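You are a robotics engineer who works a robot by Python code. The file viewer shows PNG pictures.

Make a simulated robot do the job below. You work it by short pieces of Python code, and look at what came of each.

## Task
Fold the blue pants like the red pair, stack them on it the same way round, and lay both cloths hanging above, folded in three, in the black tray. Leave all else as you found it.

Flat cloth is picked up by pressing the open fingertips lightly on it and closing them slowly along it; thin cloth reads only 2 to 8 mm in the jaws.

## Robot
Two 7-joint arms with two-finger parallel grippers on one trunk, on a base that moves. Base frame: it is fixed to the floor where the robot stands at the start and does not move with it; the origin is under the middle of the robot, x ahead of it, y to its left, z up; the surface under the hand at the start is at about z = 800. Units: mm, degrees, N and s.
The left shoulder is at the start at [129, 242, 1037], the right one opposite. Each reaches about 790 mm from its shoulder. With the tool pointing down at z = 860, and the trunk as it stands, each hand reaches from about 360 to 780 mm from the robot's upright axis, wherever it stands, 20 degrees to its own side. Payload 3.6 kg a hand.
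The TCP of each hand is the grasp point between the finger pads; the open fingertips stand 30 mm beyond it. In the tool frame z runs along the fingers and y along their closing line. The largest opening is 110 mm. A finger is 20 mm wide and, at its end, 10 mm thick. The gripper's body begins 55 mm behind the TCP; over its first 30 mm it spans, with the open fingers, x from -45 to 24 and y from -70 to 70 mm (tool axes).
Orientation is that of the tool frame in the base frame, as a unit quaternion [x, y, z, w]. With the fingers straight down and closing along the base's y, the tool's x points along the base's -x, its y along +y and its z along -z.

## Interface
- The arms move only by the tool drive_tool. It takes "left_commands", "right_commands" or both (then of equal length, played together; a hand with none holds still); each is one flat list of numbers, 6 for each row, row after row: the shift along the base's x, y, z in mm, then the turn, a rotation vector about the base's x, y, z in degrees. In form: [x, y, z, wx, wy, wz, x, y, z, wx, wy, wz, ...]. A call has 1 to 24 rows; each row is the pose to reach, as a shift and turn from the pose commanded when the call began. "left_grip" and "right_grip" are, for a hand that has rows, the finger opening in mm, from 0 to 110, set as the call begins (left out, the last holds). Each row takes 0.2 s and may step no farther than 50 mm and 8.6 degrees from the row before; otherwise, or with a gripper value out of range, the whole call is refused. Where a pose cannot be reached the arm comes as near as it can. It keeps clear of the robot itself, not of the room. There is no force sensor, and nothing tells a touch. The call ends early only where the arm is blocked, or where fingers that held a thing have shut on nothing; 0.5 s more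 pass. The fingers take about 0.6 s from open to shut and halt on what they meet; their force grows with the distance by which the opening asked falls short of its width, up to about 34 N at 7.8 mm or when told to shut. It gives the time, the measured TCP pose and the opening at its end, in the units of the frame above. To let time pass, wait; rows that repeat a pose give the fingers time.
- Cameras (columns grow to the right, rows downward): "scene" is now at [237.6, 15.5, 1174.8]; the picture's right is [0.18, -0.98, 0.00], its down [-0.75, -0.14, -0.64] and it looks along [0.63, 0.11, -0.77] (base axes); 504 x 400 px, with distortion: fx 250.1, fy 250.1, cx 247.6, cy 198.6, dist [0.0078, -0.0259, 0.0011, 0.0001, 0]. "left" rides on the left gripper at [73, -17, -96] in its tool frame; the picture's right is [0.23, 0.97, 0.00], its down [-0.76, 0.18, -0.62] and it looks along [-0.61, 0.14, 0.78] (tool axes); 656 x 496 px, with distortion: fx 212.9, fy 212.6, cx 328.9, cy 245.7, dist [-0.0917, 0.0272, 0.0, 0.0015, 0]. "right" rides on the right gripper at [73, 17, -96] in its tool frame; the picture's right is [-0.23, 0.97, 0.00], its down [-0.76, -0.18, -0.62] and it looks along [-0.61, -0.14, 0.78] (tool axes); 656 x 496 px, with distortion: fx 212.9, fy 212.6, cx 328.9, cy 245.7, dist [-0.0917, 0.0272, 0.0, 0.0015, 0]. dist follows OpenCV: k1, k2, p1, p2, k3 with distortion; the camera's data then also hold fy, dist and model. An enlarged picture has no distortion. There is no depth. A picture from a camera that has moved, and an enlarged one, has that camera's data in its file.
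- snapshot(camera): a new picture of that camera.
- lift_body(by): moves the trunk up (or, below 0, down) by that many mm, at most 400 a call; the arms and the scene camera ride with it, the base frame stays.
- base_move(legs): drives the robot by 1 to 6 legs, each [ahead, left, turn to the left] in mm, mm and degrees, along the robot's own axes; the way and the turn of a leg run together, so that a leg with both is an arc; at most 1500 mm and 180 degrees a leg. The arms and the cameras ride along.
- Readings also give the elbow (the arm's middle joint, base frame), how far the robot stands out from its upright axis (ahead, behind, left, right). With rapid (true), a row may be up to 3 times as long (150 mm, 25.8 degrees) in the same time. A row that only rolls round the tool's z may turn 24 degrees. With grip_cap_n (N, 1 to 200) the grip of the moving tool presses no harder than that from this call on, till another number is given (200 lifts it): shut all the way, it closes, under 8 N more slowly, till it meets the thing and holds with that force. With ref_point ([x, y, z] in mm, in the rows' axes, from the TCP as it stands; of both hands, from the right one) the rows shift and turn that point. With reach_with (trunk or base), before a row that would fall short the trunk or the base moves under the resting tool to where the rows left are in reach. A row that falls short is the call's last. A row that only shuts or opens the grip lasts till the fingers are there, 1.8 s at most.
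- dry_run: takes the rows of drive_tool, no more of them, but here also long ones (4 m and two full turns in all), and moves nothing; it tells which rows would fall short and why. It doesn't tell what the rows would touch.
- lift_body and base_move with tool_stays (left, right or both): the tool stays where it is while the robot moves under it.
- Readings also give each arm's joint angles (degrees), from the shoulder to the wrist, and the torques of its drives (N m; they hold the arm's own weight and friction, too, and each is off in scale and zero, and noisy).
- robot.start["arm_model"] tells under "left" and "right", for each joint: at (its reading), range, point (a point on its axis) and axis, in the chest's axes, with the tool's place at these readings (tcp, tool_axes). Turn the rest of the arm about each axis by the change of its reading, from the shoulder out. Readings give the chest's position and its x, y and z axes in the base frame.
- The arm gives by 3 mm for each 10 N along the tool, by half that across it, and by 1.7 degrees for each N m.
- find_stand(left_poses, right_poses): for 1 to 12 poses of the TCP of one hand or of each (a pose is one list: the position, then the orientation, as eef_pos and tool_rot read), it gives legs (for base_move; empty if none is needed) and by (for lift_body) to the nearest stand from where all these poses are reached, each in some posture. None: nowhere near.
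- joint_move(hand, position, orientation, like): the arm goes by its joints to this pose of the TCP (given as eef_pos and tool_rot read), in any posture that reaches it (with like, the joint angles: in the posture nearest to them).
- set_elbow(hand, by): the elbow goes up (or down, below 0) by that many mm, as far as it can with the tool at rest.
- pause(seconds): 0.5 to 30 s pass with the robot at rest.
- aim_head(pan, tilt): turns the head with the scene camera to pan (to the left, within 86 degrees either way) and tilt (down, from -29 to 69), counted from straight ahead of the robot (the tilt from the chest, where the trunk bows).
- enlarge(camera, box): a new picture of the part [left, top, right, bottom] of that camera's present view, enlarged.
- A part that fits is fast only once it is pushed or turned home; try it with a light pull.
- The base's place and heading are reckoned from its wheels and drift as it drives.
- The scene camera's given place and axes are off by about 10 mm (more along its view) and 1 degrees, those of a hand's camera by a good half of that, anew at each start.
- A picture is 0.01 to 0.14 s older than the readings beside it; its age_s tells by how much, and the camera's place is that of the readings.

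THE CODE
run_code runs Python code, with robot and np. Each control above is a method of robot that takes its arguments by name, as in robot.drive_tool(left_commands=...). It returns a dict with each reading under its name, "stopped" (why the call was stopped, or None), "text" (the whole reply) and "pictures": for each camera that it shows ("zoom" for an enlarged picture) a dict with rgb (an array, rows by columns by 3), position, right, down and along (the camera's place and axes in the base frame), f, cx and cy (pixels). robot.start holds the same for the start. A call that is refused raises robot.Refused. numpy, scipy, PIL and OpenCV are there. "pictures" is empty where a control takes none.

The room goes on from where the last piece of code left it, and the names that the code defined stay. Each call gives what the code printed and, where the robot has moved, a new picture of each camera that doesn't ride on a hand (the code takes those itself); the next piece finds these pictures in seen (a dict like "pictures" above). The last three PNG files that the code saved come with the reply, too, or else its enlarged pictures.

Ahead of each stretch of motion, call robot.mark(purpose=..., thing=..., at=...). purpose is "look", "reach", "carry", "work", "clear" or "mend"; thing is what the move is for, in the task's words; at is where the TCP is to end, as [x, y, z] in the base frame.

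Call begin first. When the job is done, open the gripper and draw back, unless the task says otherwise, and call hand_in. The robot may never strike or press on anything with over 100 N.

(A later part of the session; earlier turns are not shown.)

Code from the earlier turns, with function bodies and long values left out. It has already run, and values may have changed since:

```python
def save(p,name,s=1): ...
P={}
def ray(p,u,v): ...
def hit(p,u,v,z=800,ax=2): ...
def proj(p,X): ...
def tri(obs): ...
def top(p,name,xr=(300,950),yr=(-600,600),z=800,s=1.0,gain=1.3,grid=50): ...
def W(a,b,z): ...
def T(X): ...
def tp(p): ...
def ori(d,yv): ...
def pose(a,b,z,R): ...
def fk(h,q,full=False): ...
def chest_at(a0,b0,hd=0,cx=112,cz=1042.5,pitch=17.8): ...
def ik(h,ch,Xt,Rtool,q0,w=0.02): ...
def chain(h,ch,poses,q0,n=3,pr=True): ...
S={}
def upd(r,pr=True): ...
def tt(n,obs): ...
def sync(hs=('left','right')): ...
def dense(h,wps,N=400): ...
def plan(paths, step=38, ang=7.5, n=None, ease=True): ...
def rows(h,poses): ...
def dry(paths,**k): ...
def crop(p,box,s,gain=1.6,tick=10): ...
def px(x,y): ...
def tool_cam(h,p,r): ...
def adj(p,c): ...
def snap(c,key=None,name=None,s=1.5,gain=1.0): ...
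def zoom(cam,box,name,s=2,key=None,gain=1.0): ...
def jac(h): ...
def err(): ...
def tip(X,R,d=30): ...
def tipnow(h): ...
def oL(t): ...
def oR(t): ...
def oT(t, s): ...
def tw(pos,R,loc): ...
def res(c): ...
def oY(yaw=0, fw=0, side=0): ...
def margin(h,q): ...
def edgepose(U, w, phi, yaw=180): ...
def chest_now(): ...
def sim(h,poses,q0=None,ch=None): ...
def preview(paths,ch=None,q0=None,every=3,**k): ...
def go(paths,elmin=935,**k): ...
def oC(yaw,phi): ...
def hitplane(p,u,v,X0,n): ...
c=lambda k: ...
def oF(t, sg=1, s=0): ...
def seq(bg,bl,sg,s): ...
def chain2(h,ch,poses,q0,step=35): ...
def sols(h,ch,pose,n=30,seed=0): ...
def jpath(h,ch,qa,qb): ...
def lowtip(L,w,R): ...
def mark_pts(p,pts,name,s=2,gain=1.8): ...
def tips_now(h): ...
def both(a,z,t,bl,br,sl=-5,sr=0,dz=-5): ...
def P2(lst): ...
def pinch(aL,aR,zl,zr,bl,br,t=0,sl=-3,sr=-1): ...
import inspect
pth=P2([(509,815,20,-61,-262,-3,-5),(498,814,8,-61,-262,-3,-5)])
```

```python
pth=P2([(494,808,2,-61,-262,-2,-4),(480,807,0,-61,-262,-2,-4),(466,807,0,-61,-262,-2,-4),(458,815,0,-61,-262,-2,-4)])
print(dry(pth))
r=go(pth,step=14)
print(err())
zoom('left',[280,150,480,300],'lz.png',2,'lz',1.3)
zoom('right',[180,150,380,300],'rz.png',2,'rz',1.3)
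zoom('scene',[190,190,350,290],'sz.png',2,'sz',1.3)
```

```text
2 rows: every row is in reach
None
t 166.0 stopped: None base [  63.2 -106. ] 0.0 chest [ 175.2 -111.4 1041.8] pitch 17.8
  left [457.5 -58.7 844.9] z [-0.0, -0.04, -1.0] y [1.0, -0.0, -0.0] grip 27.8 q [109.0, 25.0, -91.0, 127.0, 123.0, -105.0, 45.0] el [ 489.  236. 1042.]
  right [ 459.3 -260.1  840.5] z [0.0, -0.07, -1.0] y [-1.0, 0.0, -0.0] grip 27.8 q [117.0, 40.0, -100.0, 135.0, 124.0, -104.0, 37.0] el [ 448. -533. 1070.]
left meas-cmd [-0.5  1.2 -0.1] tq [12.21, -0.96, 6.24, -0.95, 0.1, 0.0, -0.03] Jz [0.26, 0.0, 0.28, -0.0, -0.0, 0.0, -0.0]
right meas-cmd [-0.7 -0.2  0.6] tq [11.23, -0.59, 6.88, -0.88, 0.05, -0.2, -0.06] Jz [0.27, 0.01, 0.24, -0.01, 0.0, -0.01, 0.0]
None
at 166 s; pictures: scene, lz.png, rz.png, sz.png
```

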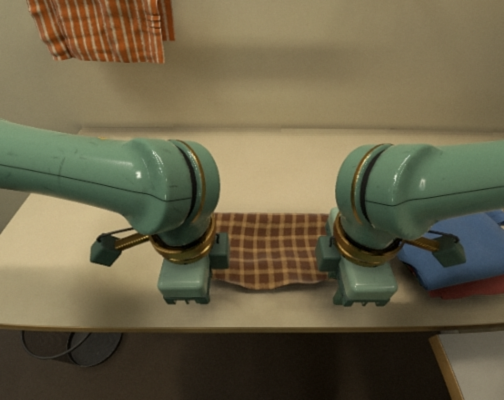

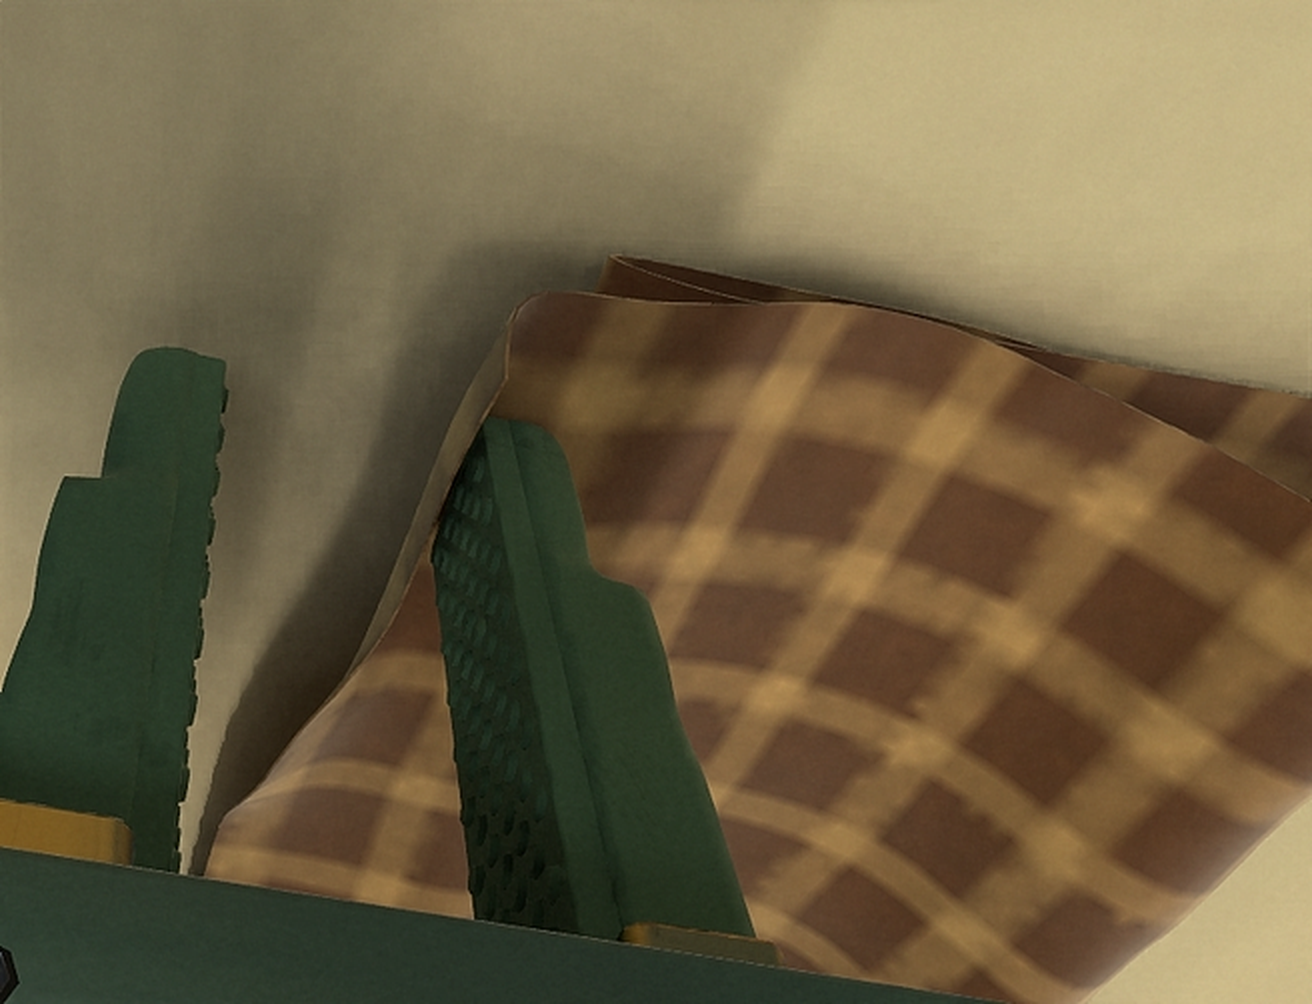

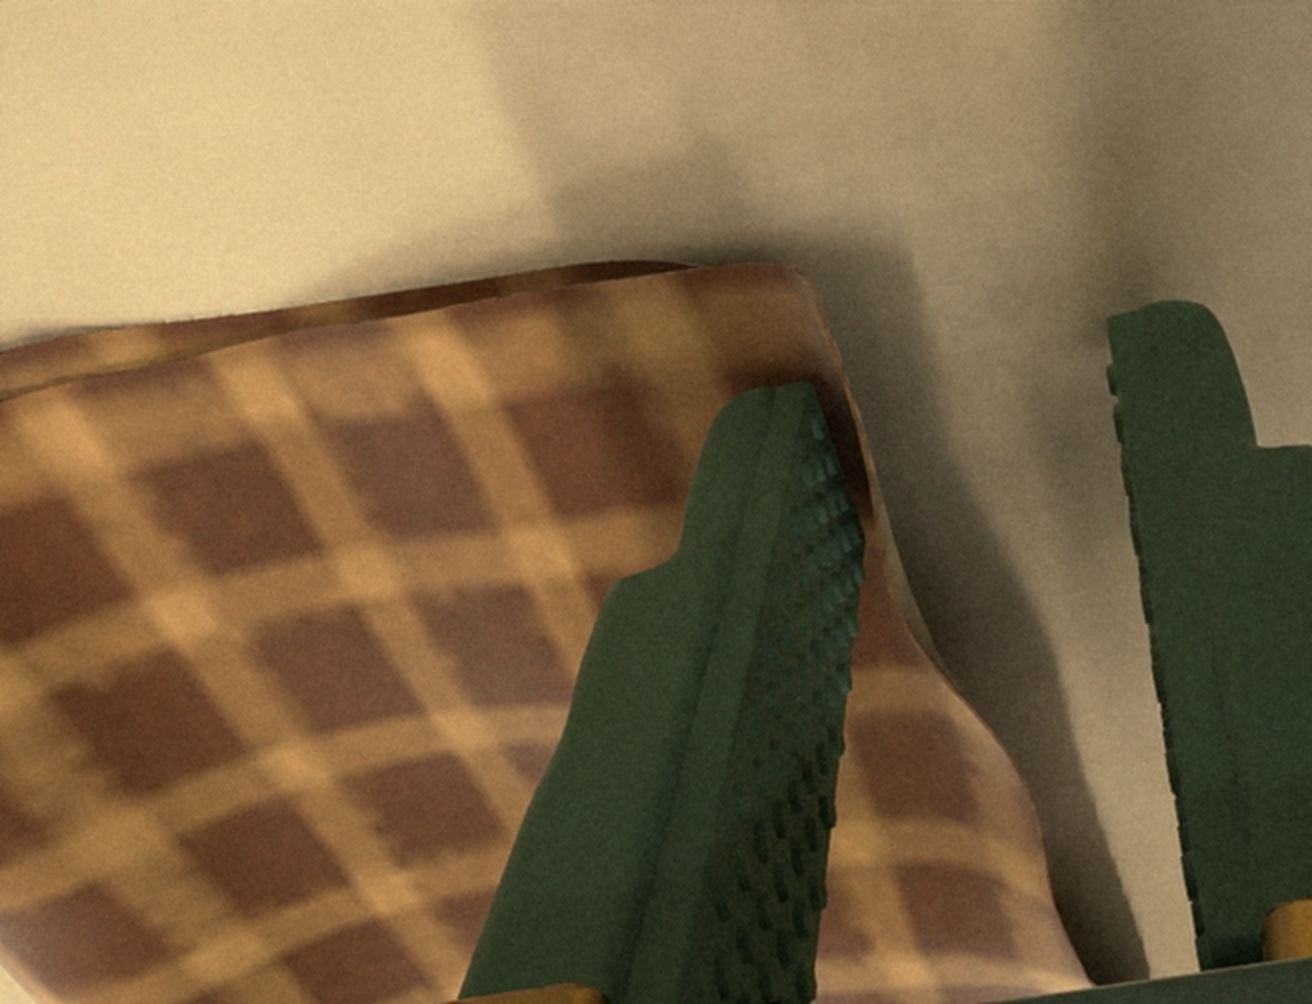

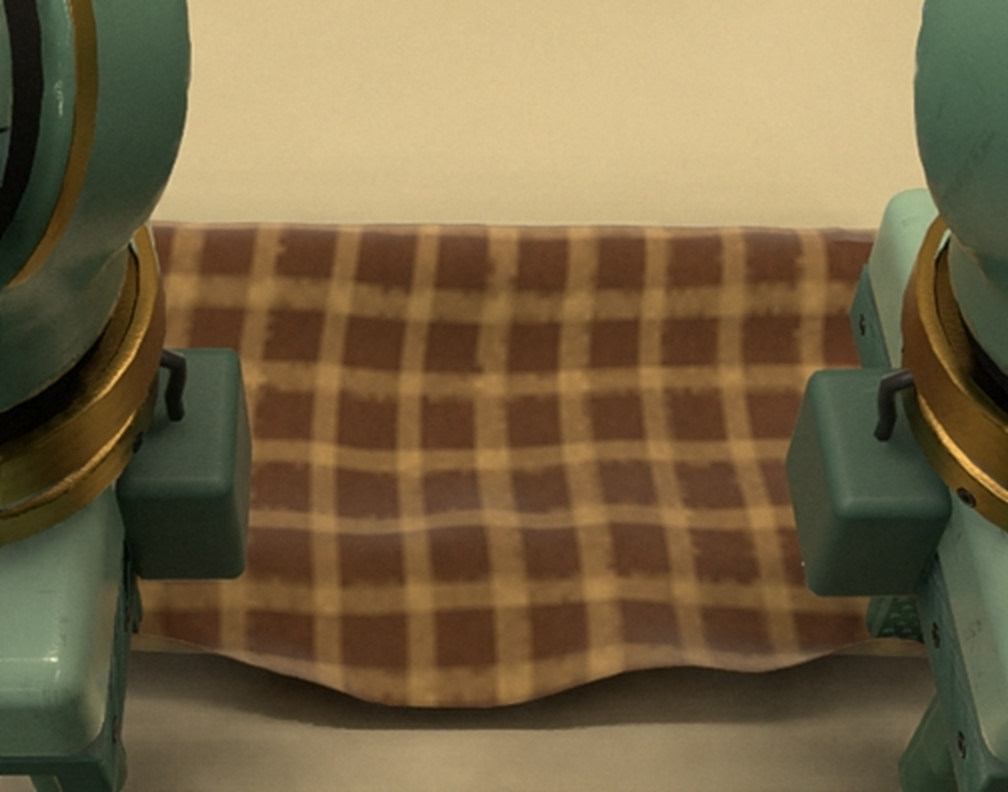

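```python
zoom('left',[340,170,540,320],'lz.png',2,'lz',1.3)
zoom('right',[120,170,320,320],'rz.png',2,'rz',1.3)
p=snap('scene','s_now')
top(tp(p),'top.png',xr=(400,700),yr=(-350,20),z=806,s=2.5,grid=25)
```

```text
at 166 s; pictures: lz.png, rz.png, top.png
```

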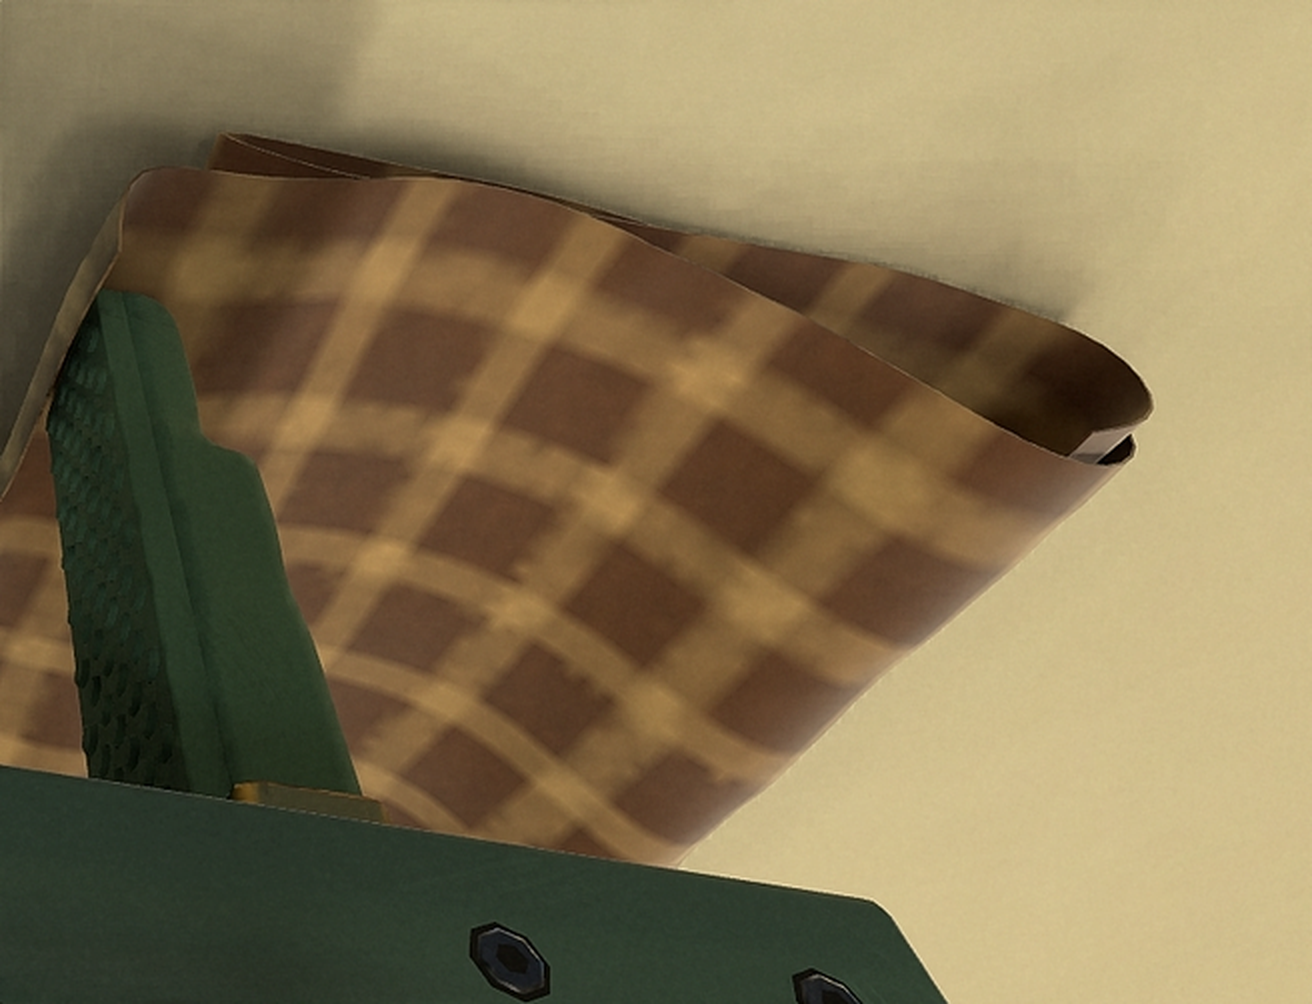

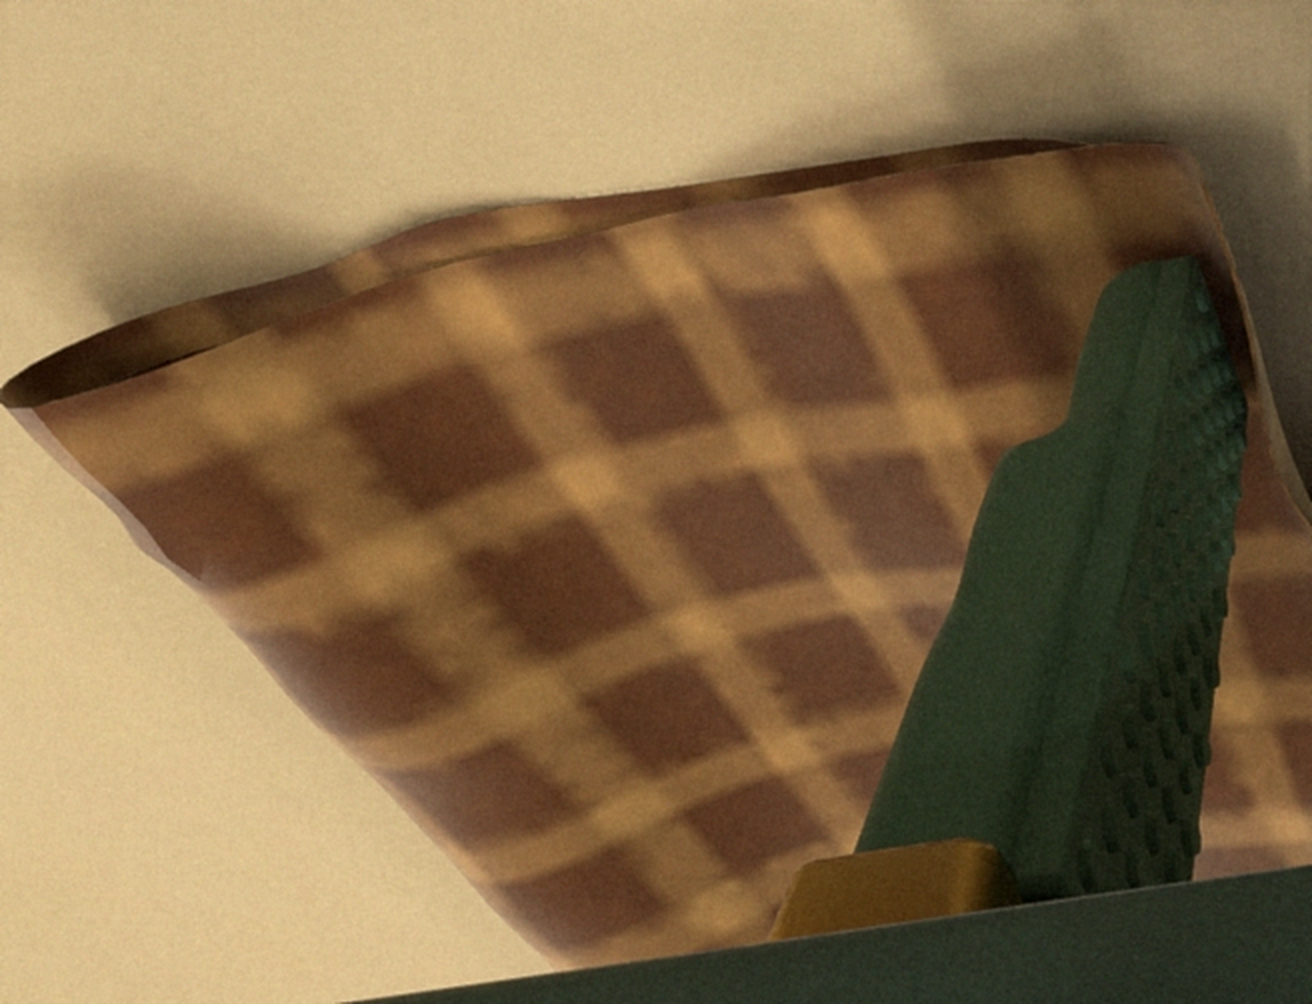

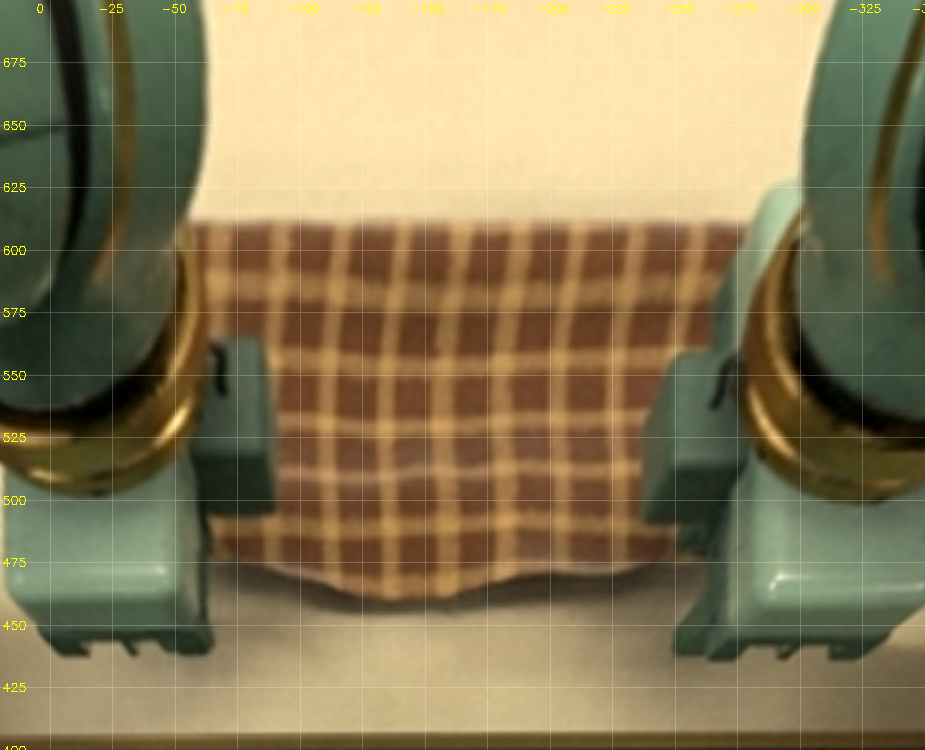

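```python
robot.mark(purpose='mend',thing='brown checked cloth: set the top third flush with the fold',at=list(W(493,-61,843)))
r=go(P2([(464,809,0,-61,-262,-2,-4)]),grip={'left':18,'right':18})
r=go(P2([(472,809,0,-61,-262,-2,-4)]),grip={'left':0,'right':0},hold=1)
zoom('left',[280,150,480,300],'lz.png',2,'lz',1.3)
zoom('right',[180,150,380,300],'rz.png',2,'rz',1.3)
```

```text
t 166.9 stopped: None base [  63.2 -106. ] 0.0 chest [ 175.2 -111.4 1041.8] pitch 17.8
  left [464.  -59.3 838.9] z [-0.0, -0.04, -1.0] y [1.0, -0.0, -0.0] grip 18.0 q [108.0, 25.0, -92.0, 126.0, 122.0, -105.0, 44.0] el [ 489.  236. 1037.]
  right [ 465.1 -260.6  834.1] z [-0.0, -0.07, -1.0] y [-1.0, 0.0, 0.0] grip 18.8 q [115.0, 40.0, -101.0, 133.0, 123.0, -104.0, 35.0] el [ 449. -533. 1065.]
t 167.8 stopped: None base [  63.2 -106. ] 0.0 chest [ 175.3 -111.4 1041.8] pitch 17.9
  left [472.  -59.4 838.2] z [-0.0, -0.04, -1.0] y [1.0, -0.0, -0.0] grip 1.5 q [108.0, 25.0, -92.0, 124.0, 122.0, -105.0, 42.0] el [ 489.  236. 1035.]
  right [ 473.6 -260.6  834.2] z [-0.0, -0.07, -1.0] y [-1.0, 0.0, 0.0] grip 1.5 q [115.0, 40.0, -100.0, 132.0, 123.0, -104.0, 34.0] el [ 449. -532. 1064.]
at 168 s; pictures: scene, lz.png, rz.png
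```

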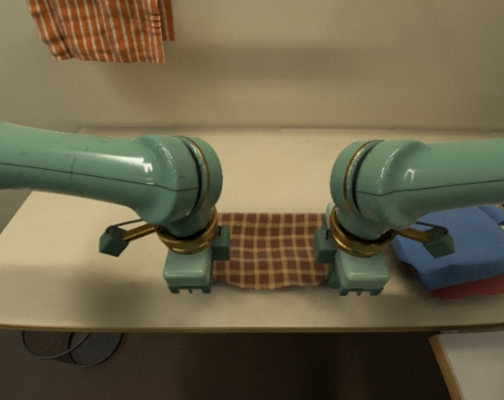

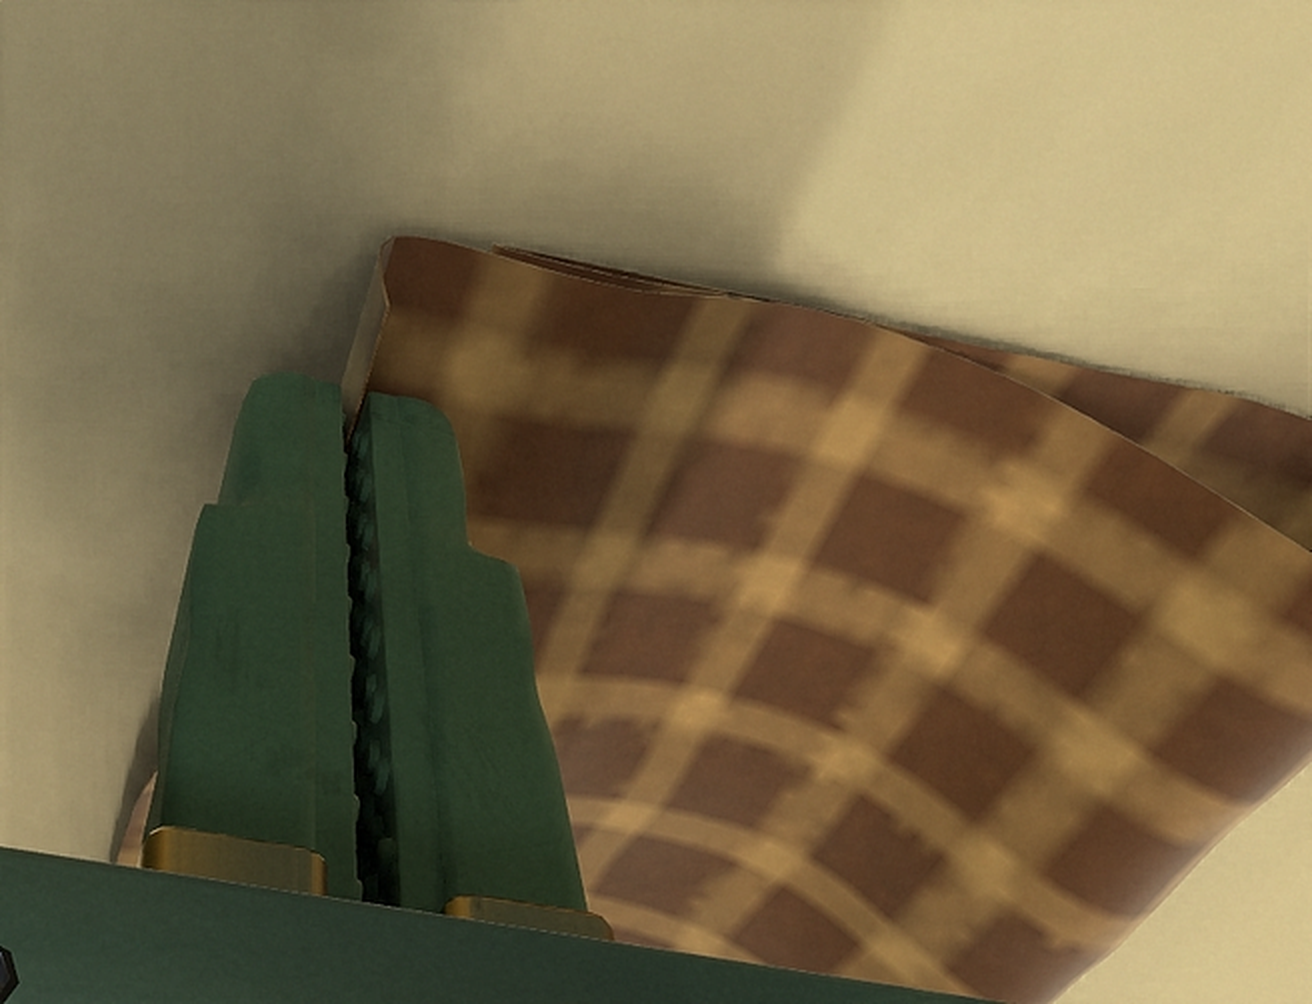

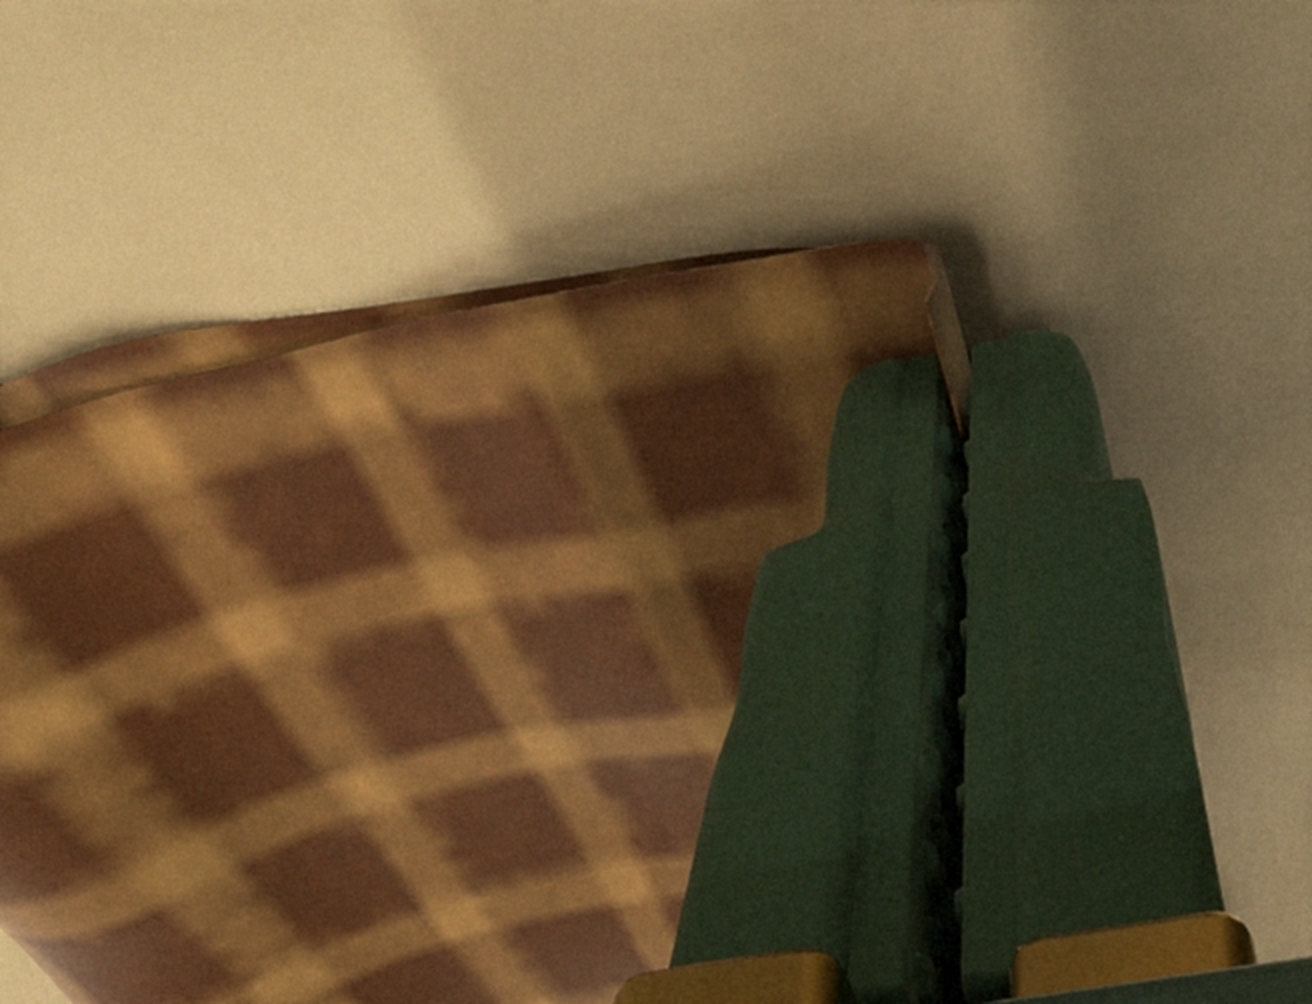

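```python
r=go(P2([(478,818,6,-61,-262,-2,-4),(496,820,14,-61,-262,-2,-4)]),step=12)
zoom('left',[310,150,530,315],'lz.png',2,'lz',1.3)
zoom('right',[140,150,360,315],'rz.png',2,'rz',1.3)
p=snap('scene','s_now')
top(tp(p),'top.png',xr=(400,700),yr=(-350,20),z=806,s=2.5,grid=25)
```

```text
t 168.6 stopped: None base [  63.2 -106. ] 0.0 chest [ 175.2 -111.4 1041.8] pitch 17.8
  left [488.3 -59.3 849.3] z [0.24, -0.04, -0.97] y [0.97, 0.0, 0.24] grip 1.5 q [111.0, 24.0, -94.0, 130.0, 111.0, -107.0, 50.0] el [ 489.  233. 1051.]
  right [ 490.6 -260.4  845.3] z [0.24, -0.07, -0.97] y [-0.97, 0.0, -0.24] grip 1.5 q [117.0, 40.0, -101.0, 137.0, 111.0, -106.0, 42.0] el [ 447. -533. 1073.]
at 169 s; pictures: scene, lz.png, rz.png, top.png
```

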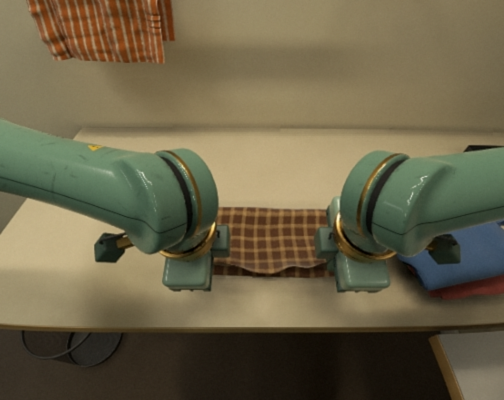

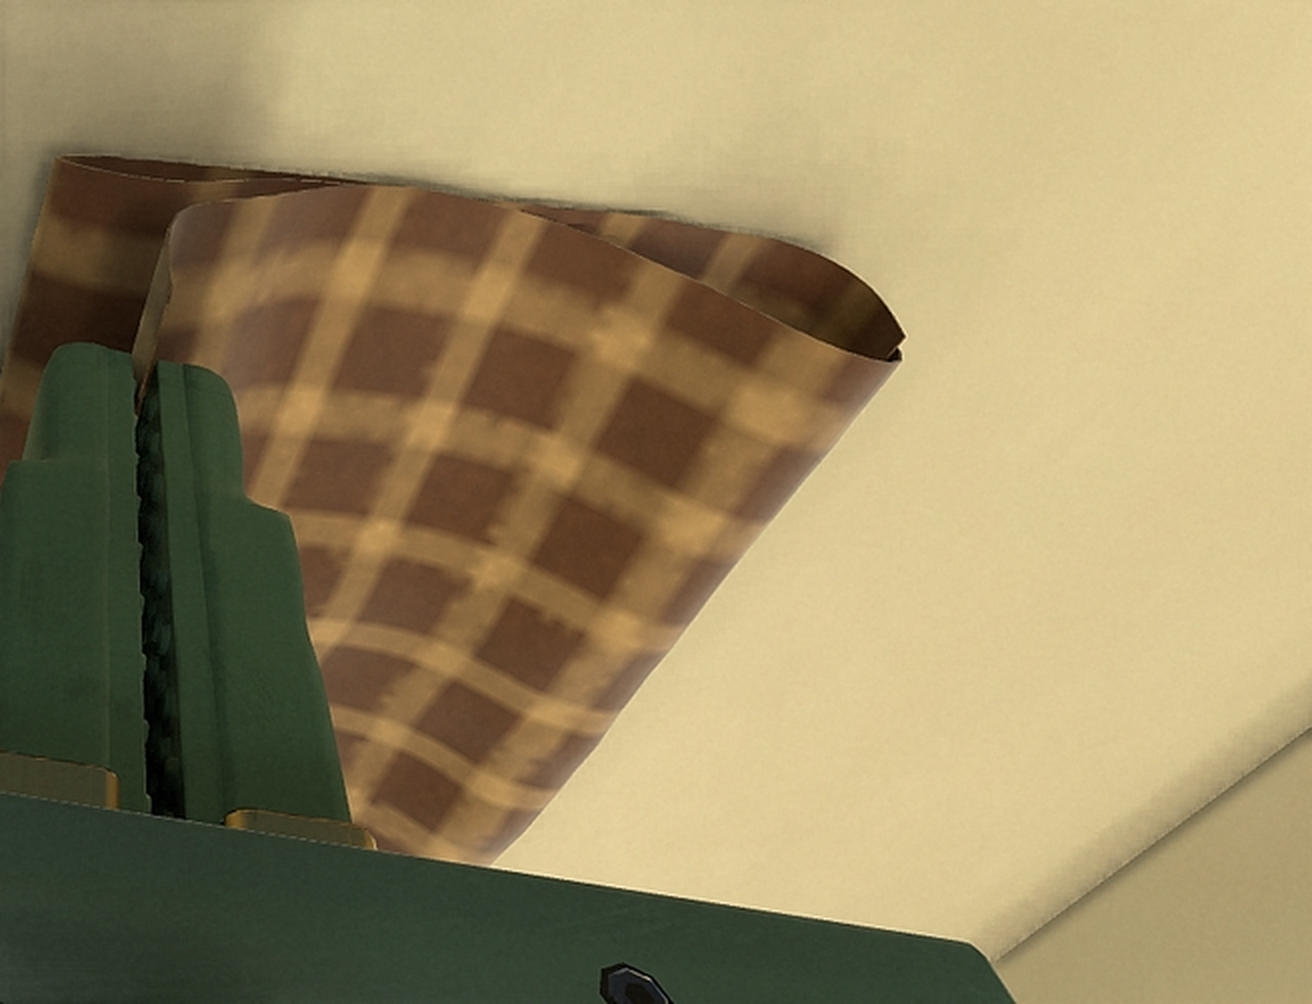

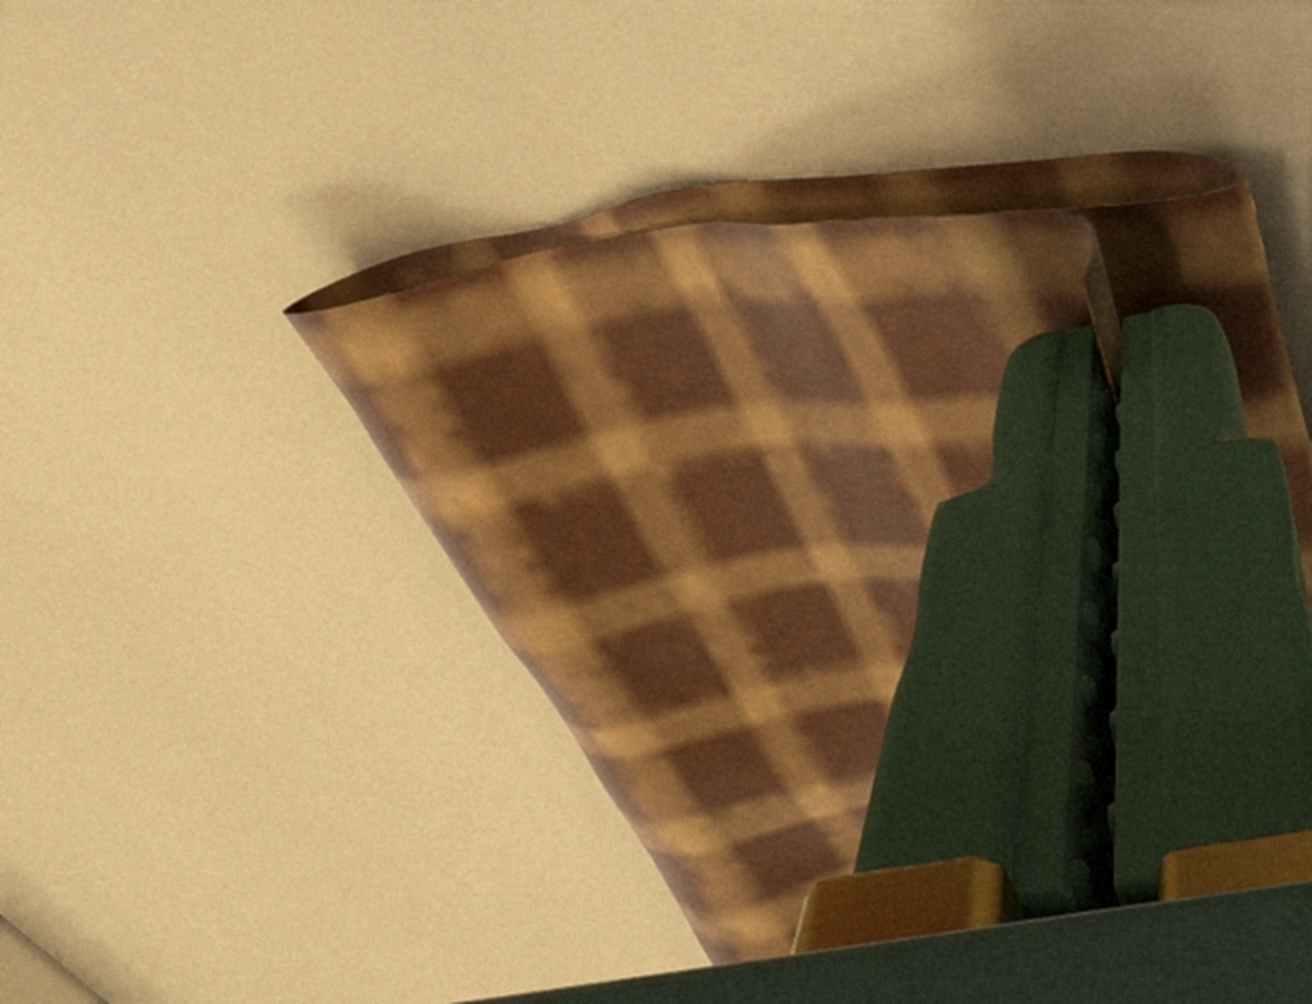

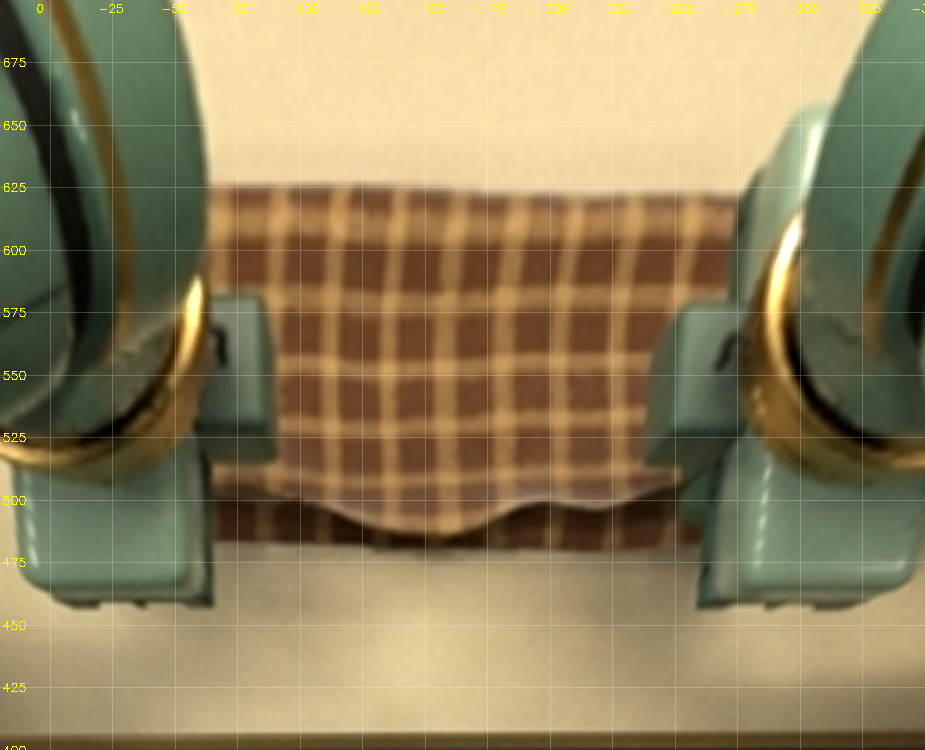

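```python
Lp=[tip([496,-61,850],oF(14,1,-2)),tip([500,0,900],oF(20,1,-2)),tip([520,120,950],oF(35,1,-5)),tip([540,200,980],oF(50,1,-5))]
Rp=[tip([497,-262,845],oF(14,-1,-4)),tip([510,-245,875],oY(40,5,-3)),tip([530,-190,885],oY(15,0,-5)),tip([548,-110,880],oY(0,0,-7))]
for p_ in [oF(0,-1,0),oY(0,0,0),oY(40,0,0),oY(-40,0,0),oY(90,0,0),oY(-90,0,0)]:
    print(np.round(p_.as_matrix(),2).T)
```

```text
[[ 0.2 -1.   0. ]
 [-1.  -0.2  0. ]
 [ 0.  -0.  -1. ]]
[[-1.  -0.2 -0. ]
 [-0.2  1.   0. ]
 [ 0.   0.  -1. ]]
[[-0.7 -0.8 -0. ]
 [-0.8  0.7  0. ]
 [ 0.   0.  -1. ]]
[[-0.9  0.5  0. ]
 [ 0.5  0.9  0. ]
 [ 0.   0.  -1. ]]
[[ 0.2 -1.  -0. ]
 [-1.  -0.2  0. ]
 [ 0.   0.  -1. ]]
[[-0.2  1.   0. ]
 [ 1.   0.2  0. ]
 [ 0.   0.  -1. ]]
at 169 s; pictures: none, as the robot has not moved
```

```python
Lp=[tip([496,-61,846],oF(14,1,-2)),tip([500,-10,895],oF(20,1,-2)),tip([520,110,945],oF(35,1,-5)),tip([540,200,980],oF(50,1,-5))]
Rp=[tip([497,-262,841],oF(14,-1,-4)),tip([510,-250,870],oY(65,5,-3)),tip([530,-215,885],oY(30,0,-5)),tip([548,-150,880],oY(0,0,-7))]
print(dry({'left':Lp,'right':Rp}))
preview({'left':Lp,'right':Rp},2)
Rp2=Rp+[tip([552,-48,840],oY(0,0,-7)),tip([552,-48,795],oY(0,0,-7)),tip([552,-70,900],oY(0,0,-7)),tip([560,-200,1060],oY(0,0,-10))]
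print(dry({'right':Rp2}))
preview({'right':Rp2},3)
```

```text
15 rows: left hand would fall short: row 8, 9, 10, 11, 12, 13, 14, 15 (row 8: joint 4 at its end (1 is at the shoulder); short by 16.0 mm and 2.0 degrees; the last pose is in reach with the trunk moved by -100.0 mm; with reach_with the robot looks for a place from which the rows are in reach)
None
Traceback (most recent call last):
  File "code105", line 4, in <module>
    preview({'left':Lp,'right':Rp},2)
    ~~~~~~~^^^^^^^^^^^^^^^^^^^^^^^^^^
  File "code56", line 11, in preview
    o=sim(h,p,ch=ch,q0=None if q0 is None else q0[h])
  File "code56", line 6, in sim
    q,e,el=ik(h,ch,X,R,q);out.append((q,e,el,ch[1]@fk(h,q,True)[2][5]+ch[0]))
           ~~^^^^^^^^^^^^
  File "code11", line 17, in ik
    c,Rc=ch;Xl=Rc.T@(np.array(Xt,float)-c);Rl=Rc.T@Rt.T@Rtool.as_matrix()
    ^^^^
TypeError: cannot unpack non-iterable int object
at 169 s; pictures: scene
```

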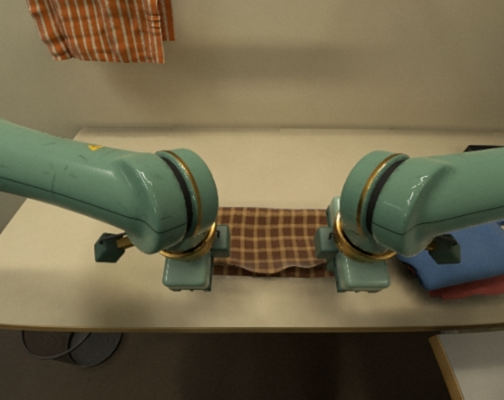

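```python
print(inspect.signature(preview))
Lp=[tip([496,-61,846],oF(14,1,-2)),tip([525,-10,885],oF(14,1,-2)),tip([575,110,920],oF(20,1,-5)),tip([610,200,935],oF(25,1,-5))]
print(dry({'left':Lp,'right':Rp}))
preview({'left':Lp,'right':Rp},every=2)
Rp2=Rp+[tip([552,-48,840],oY(0,0,-7)),tip([552,-48,795],oY(0,0,-7)),tip([552,-70,900],oY(0,0,-7)),tip([560,-200,1060],oY(0,0,-10))]
preview({'right':Rp2},every=2)
```

```text
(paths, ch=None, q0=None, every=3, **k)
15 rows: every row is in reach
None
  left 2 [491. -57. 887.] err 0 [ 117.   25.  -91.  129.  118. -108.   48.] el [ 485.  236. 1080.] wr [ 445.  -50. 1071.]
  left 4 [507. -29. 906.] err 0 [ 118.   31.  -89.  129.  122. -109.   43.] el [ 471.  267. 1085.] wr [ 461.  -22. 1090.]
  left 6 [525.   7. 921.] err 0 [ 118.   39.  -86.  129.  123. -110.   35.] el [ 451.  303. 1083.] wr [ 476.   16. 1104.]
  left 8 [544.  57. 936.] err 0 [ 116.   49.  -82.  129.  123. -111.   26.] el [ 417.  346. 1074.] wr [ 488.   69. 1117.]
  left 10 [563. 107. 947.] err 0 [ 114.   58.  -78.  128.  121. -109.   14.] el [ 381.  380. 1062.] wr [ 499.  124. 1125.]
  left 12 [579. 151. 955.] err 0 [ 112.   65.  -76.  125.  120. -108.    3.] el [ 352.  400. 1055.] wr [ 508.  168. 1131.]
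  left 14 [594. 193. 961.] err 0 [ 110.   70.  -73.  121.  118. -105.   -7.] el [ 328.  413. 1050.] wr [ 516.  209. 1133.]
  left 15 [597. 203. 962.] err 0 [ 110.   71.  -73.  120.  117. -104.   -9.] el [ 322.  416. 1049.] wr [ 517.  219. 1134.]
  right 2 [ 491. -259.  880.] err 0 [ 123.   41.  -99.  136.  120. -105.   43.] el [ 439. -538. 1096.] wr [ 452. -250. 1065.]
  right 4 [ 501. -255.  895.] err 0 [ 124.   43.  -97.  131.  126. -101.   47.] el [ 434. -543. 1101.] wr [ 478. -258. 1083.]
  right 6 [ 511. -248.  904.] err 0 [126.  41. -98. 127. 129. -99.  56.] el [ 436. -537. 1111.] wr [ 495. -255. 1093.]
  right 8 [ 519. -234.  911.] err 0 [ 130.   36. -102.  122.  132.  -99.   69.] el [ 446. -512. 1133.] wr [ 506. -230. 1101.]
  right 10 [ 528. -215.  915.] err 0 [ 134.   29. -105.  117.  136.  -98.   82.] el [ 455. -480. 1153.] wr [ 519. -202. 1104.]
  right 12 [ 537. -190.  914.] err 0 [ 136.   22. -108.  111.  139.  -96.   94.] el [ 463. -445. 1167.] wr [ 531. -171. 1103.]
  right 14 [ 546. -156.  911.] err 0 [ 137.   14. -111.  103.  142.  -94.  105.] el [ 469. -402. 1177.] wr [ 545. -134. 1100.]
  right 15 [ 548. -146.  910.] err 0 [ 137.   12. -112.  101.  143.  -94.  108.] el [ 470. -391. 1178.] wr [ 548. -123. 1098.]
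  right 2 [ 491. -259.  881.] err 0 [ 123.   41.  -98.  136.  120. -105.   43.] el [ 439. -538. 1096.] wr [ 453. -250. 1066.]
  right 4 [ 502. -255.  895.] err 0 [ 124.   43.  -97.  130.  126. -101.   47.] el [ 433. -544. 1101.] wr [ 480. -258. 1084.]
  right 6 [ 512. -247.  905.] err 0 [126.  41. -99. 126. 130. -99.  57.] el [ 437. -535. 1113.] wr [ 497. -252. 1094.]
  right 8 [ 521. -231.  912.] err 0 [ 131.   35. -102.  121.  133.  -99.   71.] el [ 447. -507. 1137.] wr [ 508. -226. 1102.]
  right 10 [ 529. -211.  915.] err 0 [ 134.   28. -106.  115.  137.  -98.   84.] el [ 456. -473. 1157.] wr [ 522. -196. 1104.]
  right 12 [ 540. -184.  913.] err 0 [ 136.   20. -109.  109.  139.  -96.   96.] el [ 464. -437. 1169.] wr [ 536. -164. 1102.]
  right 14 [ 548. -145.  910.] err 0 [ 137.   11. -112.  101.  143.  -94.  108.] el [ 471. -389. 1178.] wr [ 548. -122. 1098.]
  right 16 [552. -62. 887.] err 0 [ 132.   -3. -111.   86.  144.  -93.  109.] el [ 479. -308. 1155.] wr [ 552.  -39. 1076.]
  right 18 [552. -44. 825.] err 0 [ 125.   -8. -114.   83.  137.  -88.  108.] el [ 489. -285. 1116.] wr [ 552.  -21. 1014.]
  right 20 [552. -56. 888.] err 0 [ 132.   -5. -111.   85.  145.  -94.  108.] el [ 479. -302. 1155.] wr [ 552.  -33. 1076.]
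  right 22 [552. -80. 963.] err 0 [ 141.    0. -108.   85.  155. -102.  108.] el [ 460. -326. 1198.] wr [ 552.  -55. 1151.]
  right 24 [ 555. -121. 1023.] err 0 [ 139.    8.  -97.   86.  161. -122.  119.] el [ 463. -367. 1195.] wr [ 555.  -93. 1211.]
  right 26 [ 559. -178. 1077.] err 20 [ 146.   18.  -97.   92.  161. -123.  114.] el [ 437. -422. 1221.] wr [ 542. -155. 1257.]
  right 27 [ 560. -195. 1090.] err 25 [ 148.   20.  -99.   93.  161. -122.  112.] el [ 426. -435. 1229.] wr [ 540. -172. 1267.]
at 169 s; pictures: scene
```

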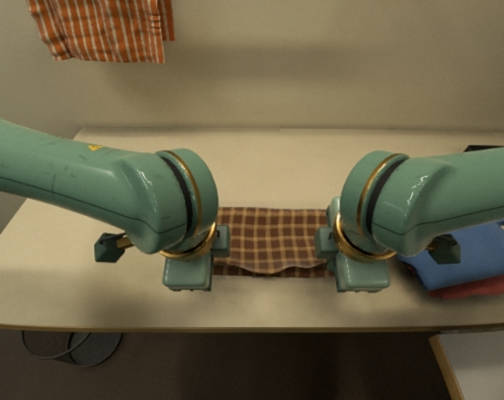

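```python
from scipy.spatial.transform import Rotation as Ro
am=robot.start['arm_model']['right']
print([j['range'] for j in am['joints']] if 'joints' in am else am.keys())
print(S['trunk travel left (down, up)'],S['stands out'])
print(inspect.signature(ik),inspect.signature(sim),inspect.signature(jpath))
def oL(yaw,lean): return Ro.from_euler('z',yaw,degrees=True)*oY(0,0,-lean)
print(np.round(oL(90,30).as_matrix()-oF(30,-1,0).as_matrix(),2))
q0=[125,-8,-114,83,137,-88,108]
for a0,b0 in [(63,-106),(150,-106)]:
  ch=chest_at(a0,b0)
  print('base',a0,b0)
  for X in [(552,-100,950),(570,-170,1040),(620,-250,1110),(660,-400,1115),(690,-600,1115),(703,-800,1090)]:
    out=[]
    for yaw in (0,20,40,60):
      for lean in (0,15,30,45,60,75):
        Xt,R=tip(X,oL(yaw,lean))
        q,e,el=ik('right',ch,Xt,R,np.array(q0,float))
        if e<1.5: out.append((yaw,lean))
    print(X,out)
```

```text
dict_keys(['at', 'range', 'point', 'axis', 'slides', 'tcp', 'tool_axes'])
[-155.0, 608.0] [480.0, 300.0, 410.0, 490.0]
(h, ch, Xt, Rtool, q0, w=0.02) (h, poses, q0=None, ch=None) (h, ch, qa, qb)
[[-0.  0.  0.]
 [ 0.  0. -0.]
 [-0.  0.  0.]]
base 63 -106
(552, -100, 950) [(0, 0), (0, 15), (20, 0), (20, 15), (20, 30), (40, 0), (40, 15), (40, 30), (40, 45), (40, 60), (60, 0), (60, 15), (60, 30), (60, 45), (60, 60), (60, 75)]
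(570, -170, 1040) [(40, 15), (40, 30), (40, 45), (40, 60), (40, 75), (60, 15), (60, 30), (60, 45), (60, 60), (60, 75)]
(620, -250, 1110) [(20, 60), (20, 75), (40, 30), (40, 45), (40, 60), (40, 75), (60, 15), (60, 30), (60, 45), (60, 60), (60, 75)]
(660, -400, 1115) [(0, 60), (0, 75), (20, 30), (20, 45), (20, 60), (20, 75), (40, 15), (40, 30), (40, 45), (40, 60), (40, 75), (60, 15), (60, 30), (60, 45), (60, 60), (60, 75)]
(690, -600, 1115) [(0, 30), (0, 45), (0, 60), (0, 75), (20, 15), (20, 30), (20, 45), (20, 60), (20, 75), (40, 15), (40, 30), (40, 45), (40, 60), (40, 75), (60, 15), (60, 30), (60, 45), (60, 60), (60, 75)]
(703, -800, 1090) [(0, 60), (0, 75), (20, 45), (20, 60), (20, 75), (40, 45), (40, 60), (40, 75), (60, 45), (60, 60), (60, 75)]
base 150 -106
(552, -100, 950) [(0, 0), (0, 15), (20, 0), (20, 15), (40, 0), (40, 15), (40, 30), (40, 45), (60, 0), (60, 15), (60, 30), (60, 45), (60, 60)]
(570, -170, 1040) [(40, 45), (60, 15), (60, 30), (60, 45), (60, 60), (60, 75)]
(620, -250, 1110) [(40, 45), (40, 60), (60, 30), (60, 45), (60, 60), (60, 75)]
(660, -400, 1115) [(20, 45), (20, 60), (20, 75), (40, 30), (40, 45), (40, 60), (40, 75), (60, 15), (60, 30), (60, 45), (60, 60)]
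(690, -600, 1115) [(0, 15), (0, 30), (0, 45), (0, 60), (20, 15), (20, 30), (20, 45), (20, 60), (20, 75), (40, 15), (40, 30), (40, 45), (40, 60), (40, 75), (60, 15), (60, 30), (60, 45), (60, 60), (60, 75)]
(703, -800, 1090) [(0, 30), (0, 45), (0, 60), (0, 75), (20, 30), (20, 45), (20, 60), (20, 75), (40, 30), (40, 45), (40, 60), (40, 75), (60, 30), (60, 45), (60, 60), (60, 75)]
at 169 s; pictures: none, as the robot has not moved
```

```python
for u,v in [(58,158),(380,185),(600,213),(780,238),(903,338)]:
    print(np.round(T(hit(P['lz'],u,v,802)),0), end=' ')
print()
robot.mark(purpose='clear',thing='brown checked cloth: let go of the hem',at=list(W(496,-61,870)))
r=go(P2([(496,823,14,-61,-262,-2,-4),(496,838,14,-61,-262,-2,-4)]),grip={'left':26,'right':26},n=2)
robot.mark(purpose='reach',thing='folded brown cloth, its left end',at=list(W(550,-70,880)))
Lp=[tip([525,-10,885],oF(14,1,-2)),tip([575,110,920],oF(20,1,-5)),tip([610,200,935],oF(25,1,-5)),tip([612,215,938],oF(25,1,-5))]
Rp=[tip([508,-252,865],oY(68,5,-3)),tip([528,-215,880],oY(35,0,-5)),tip([545,-150,872],oY(8,0,-7)),tip([550,-70,850],oY(0,0,-7))]
print(dry({'left':Lp,'right':Rp}))
r=go({'left':Lp,'right':Rp},grip={'left':70,'right':44})
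snap('right','r1','r1.png',1.5,1.3)
zoom('right',[230,140,450,305],'rz.png',2,'rz',1.3)
p=snap('scene','s_now')
top(tp(p),'top.png',xr=(400,700),yr=(-350,20),z=806,s=2.5,grid=25)
```

```text
[497. -58. 802.] [612. -57. 802.] [730. -60. 802.] [871. -66. 802.] [1175. -143.  802.] 
t 169.5 stopped: None base [  63.2 -106. ] 0.0 chest [ 175.6 -111.8 1042.2] pitch 17.8
  left [489.1 -59.8 866.9] z [0.24, -0.04, -0.97] y [0.97, 0.0, 0.24] grip 25.5 q [113.0, 25.0, -92.0, 130.0, 114.0, -108.0, 50.0] el [ 488.  233. 1062.]
  right [ 490.1 -260.8  862.4] z [0.24, -0.07, -0.97] y [-0.97, 0.01, -0.24] grip 25.5 q [119.0, 40.0, -99.0, 138.0, 115.0, -107.0, 42.0] el [ 444. -535. 1083.]
15 rows: every row is in reach
None
t 173.0 stopped: None base [  63.2 -106. ] 0.0 chest [ 174.8 -111.4 1042.4] pitch 17.8
  left [599.2 217.9 965.1] z [0.42, -0.09, -0.9] y [0.91, 0.0, 0.42] grip 69.8 q [109.0, 72.0, -72.0, 119.0, 118.0, -104.0, -12.0] el [ 314.  419. 1049.]
  right [549.6 -66.6 880. ] z [-0.01, -0.12, -0.99] y [0.0, 0.99, -0.12] grip 43.5 q [132.0, -3.0, -111.0, 88.0, 143.0, -93.0, 109.0] el [ 481. -312. 1153.]
at 173 s; pictures: scene, r1.png, rz.png, top.png
```

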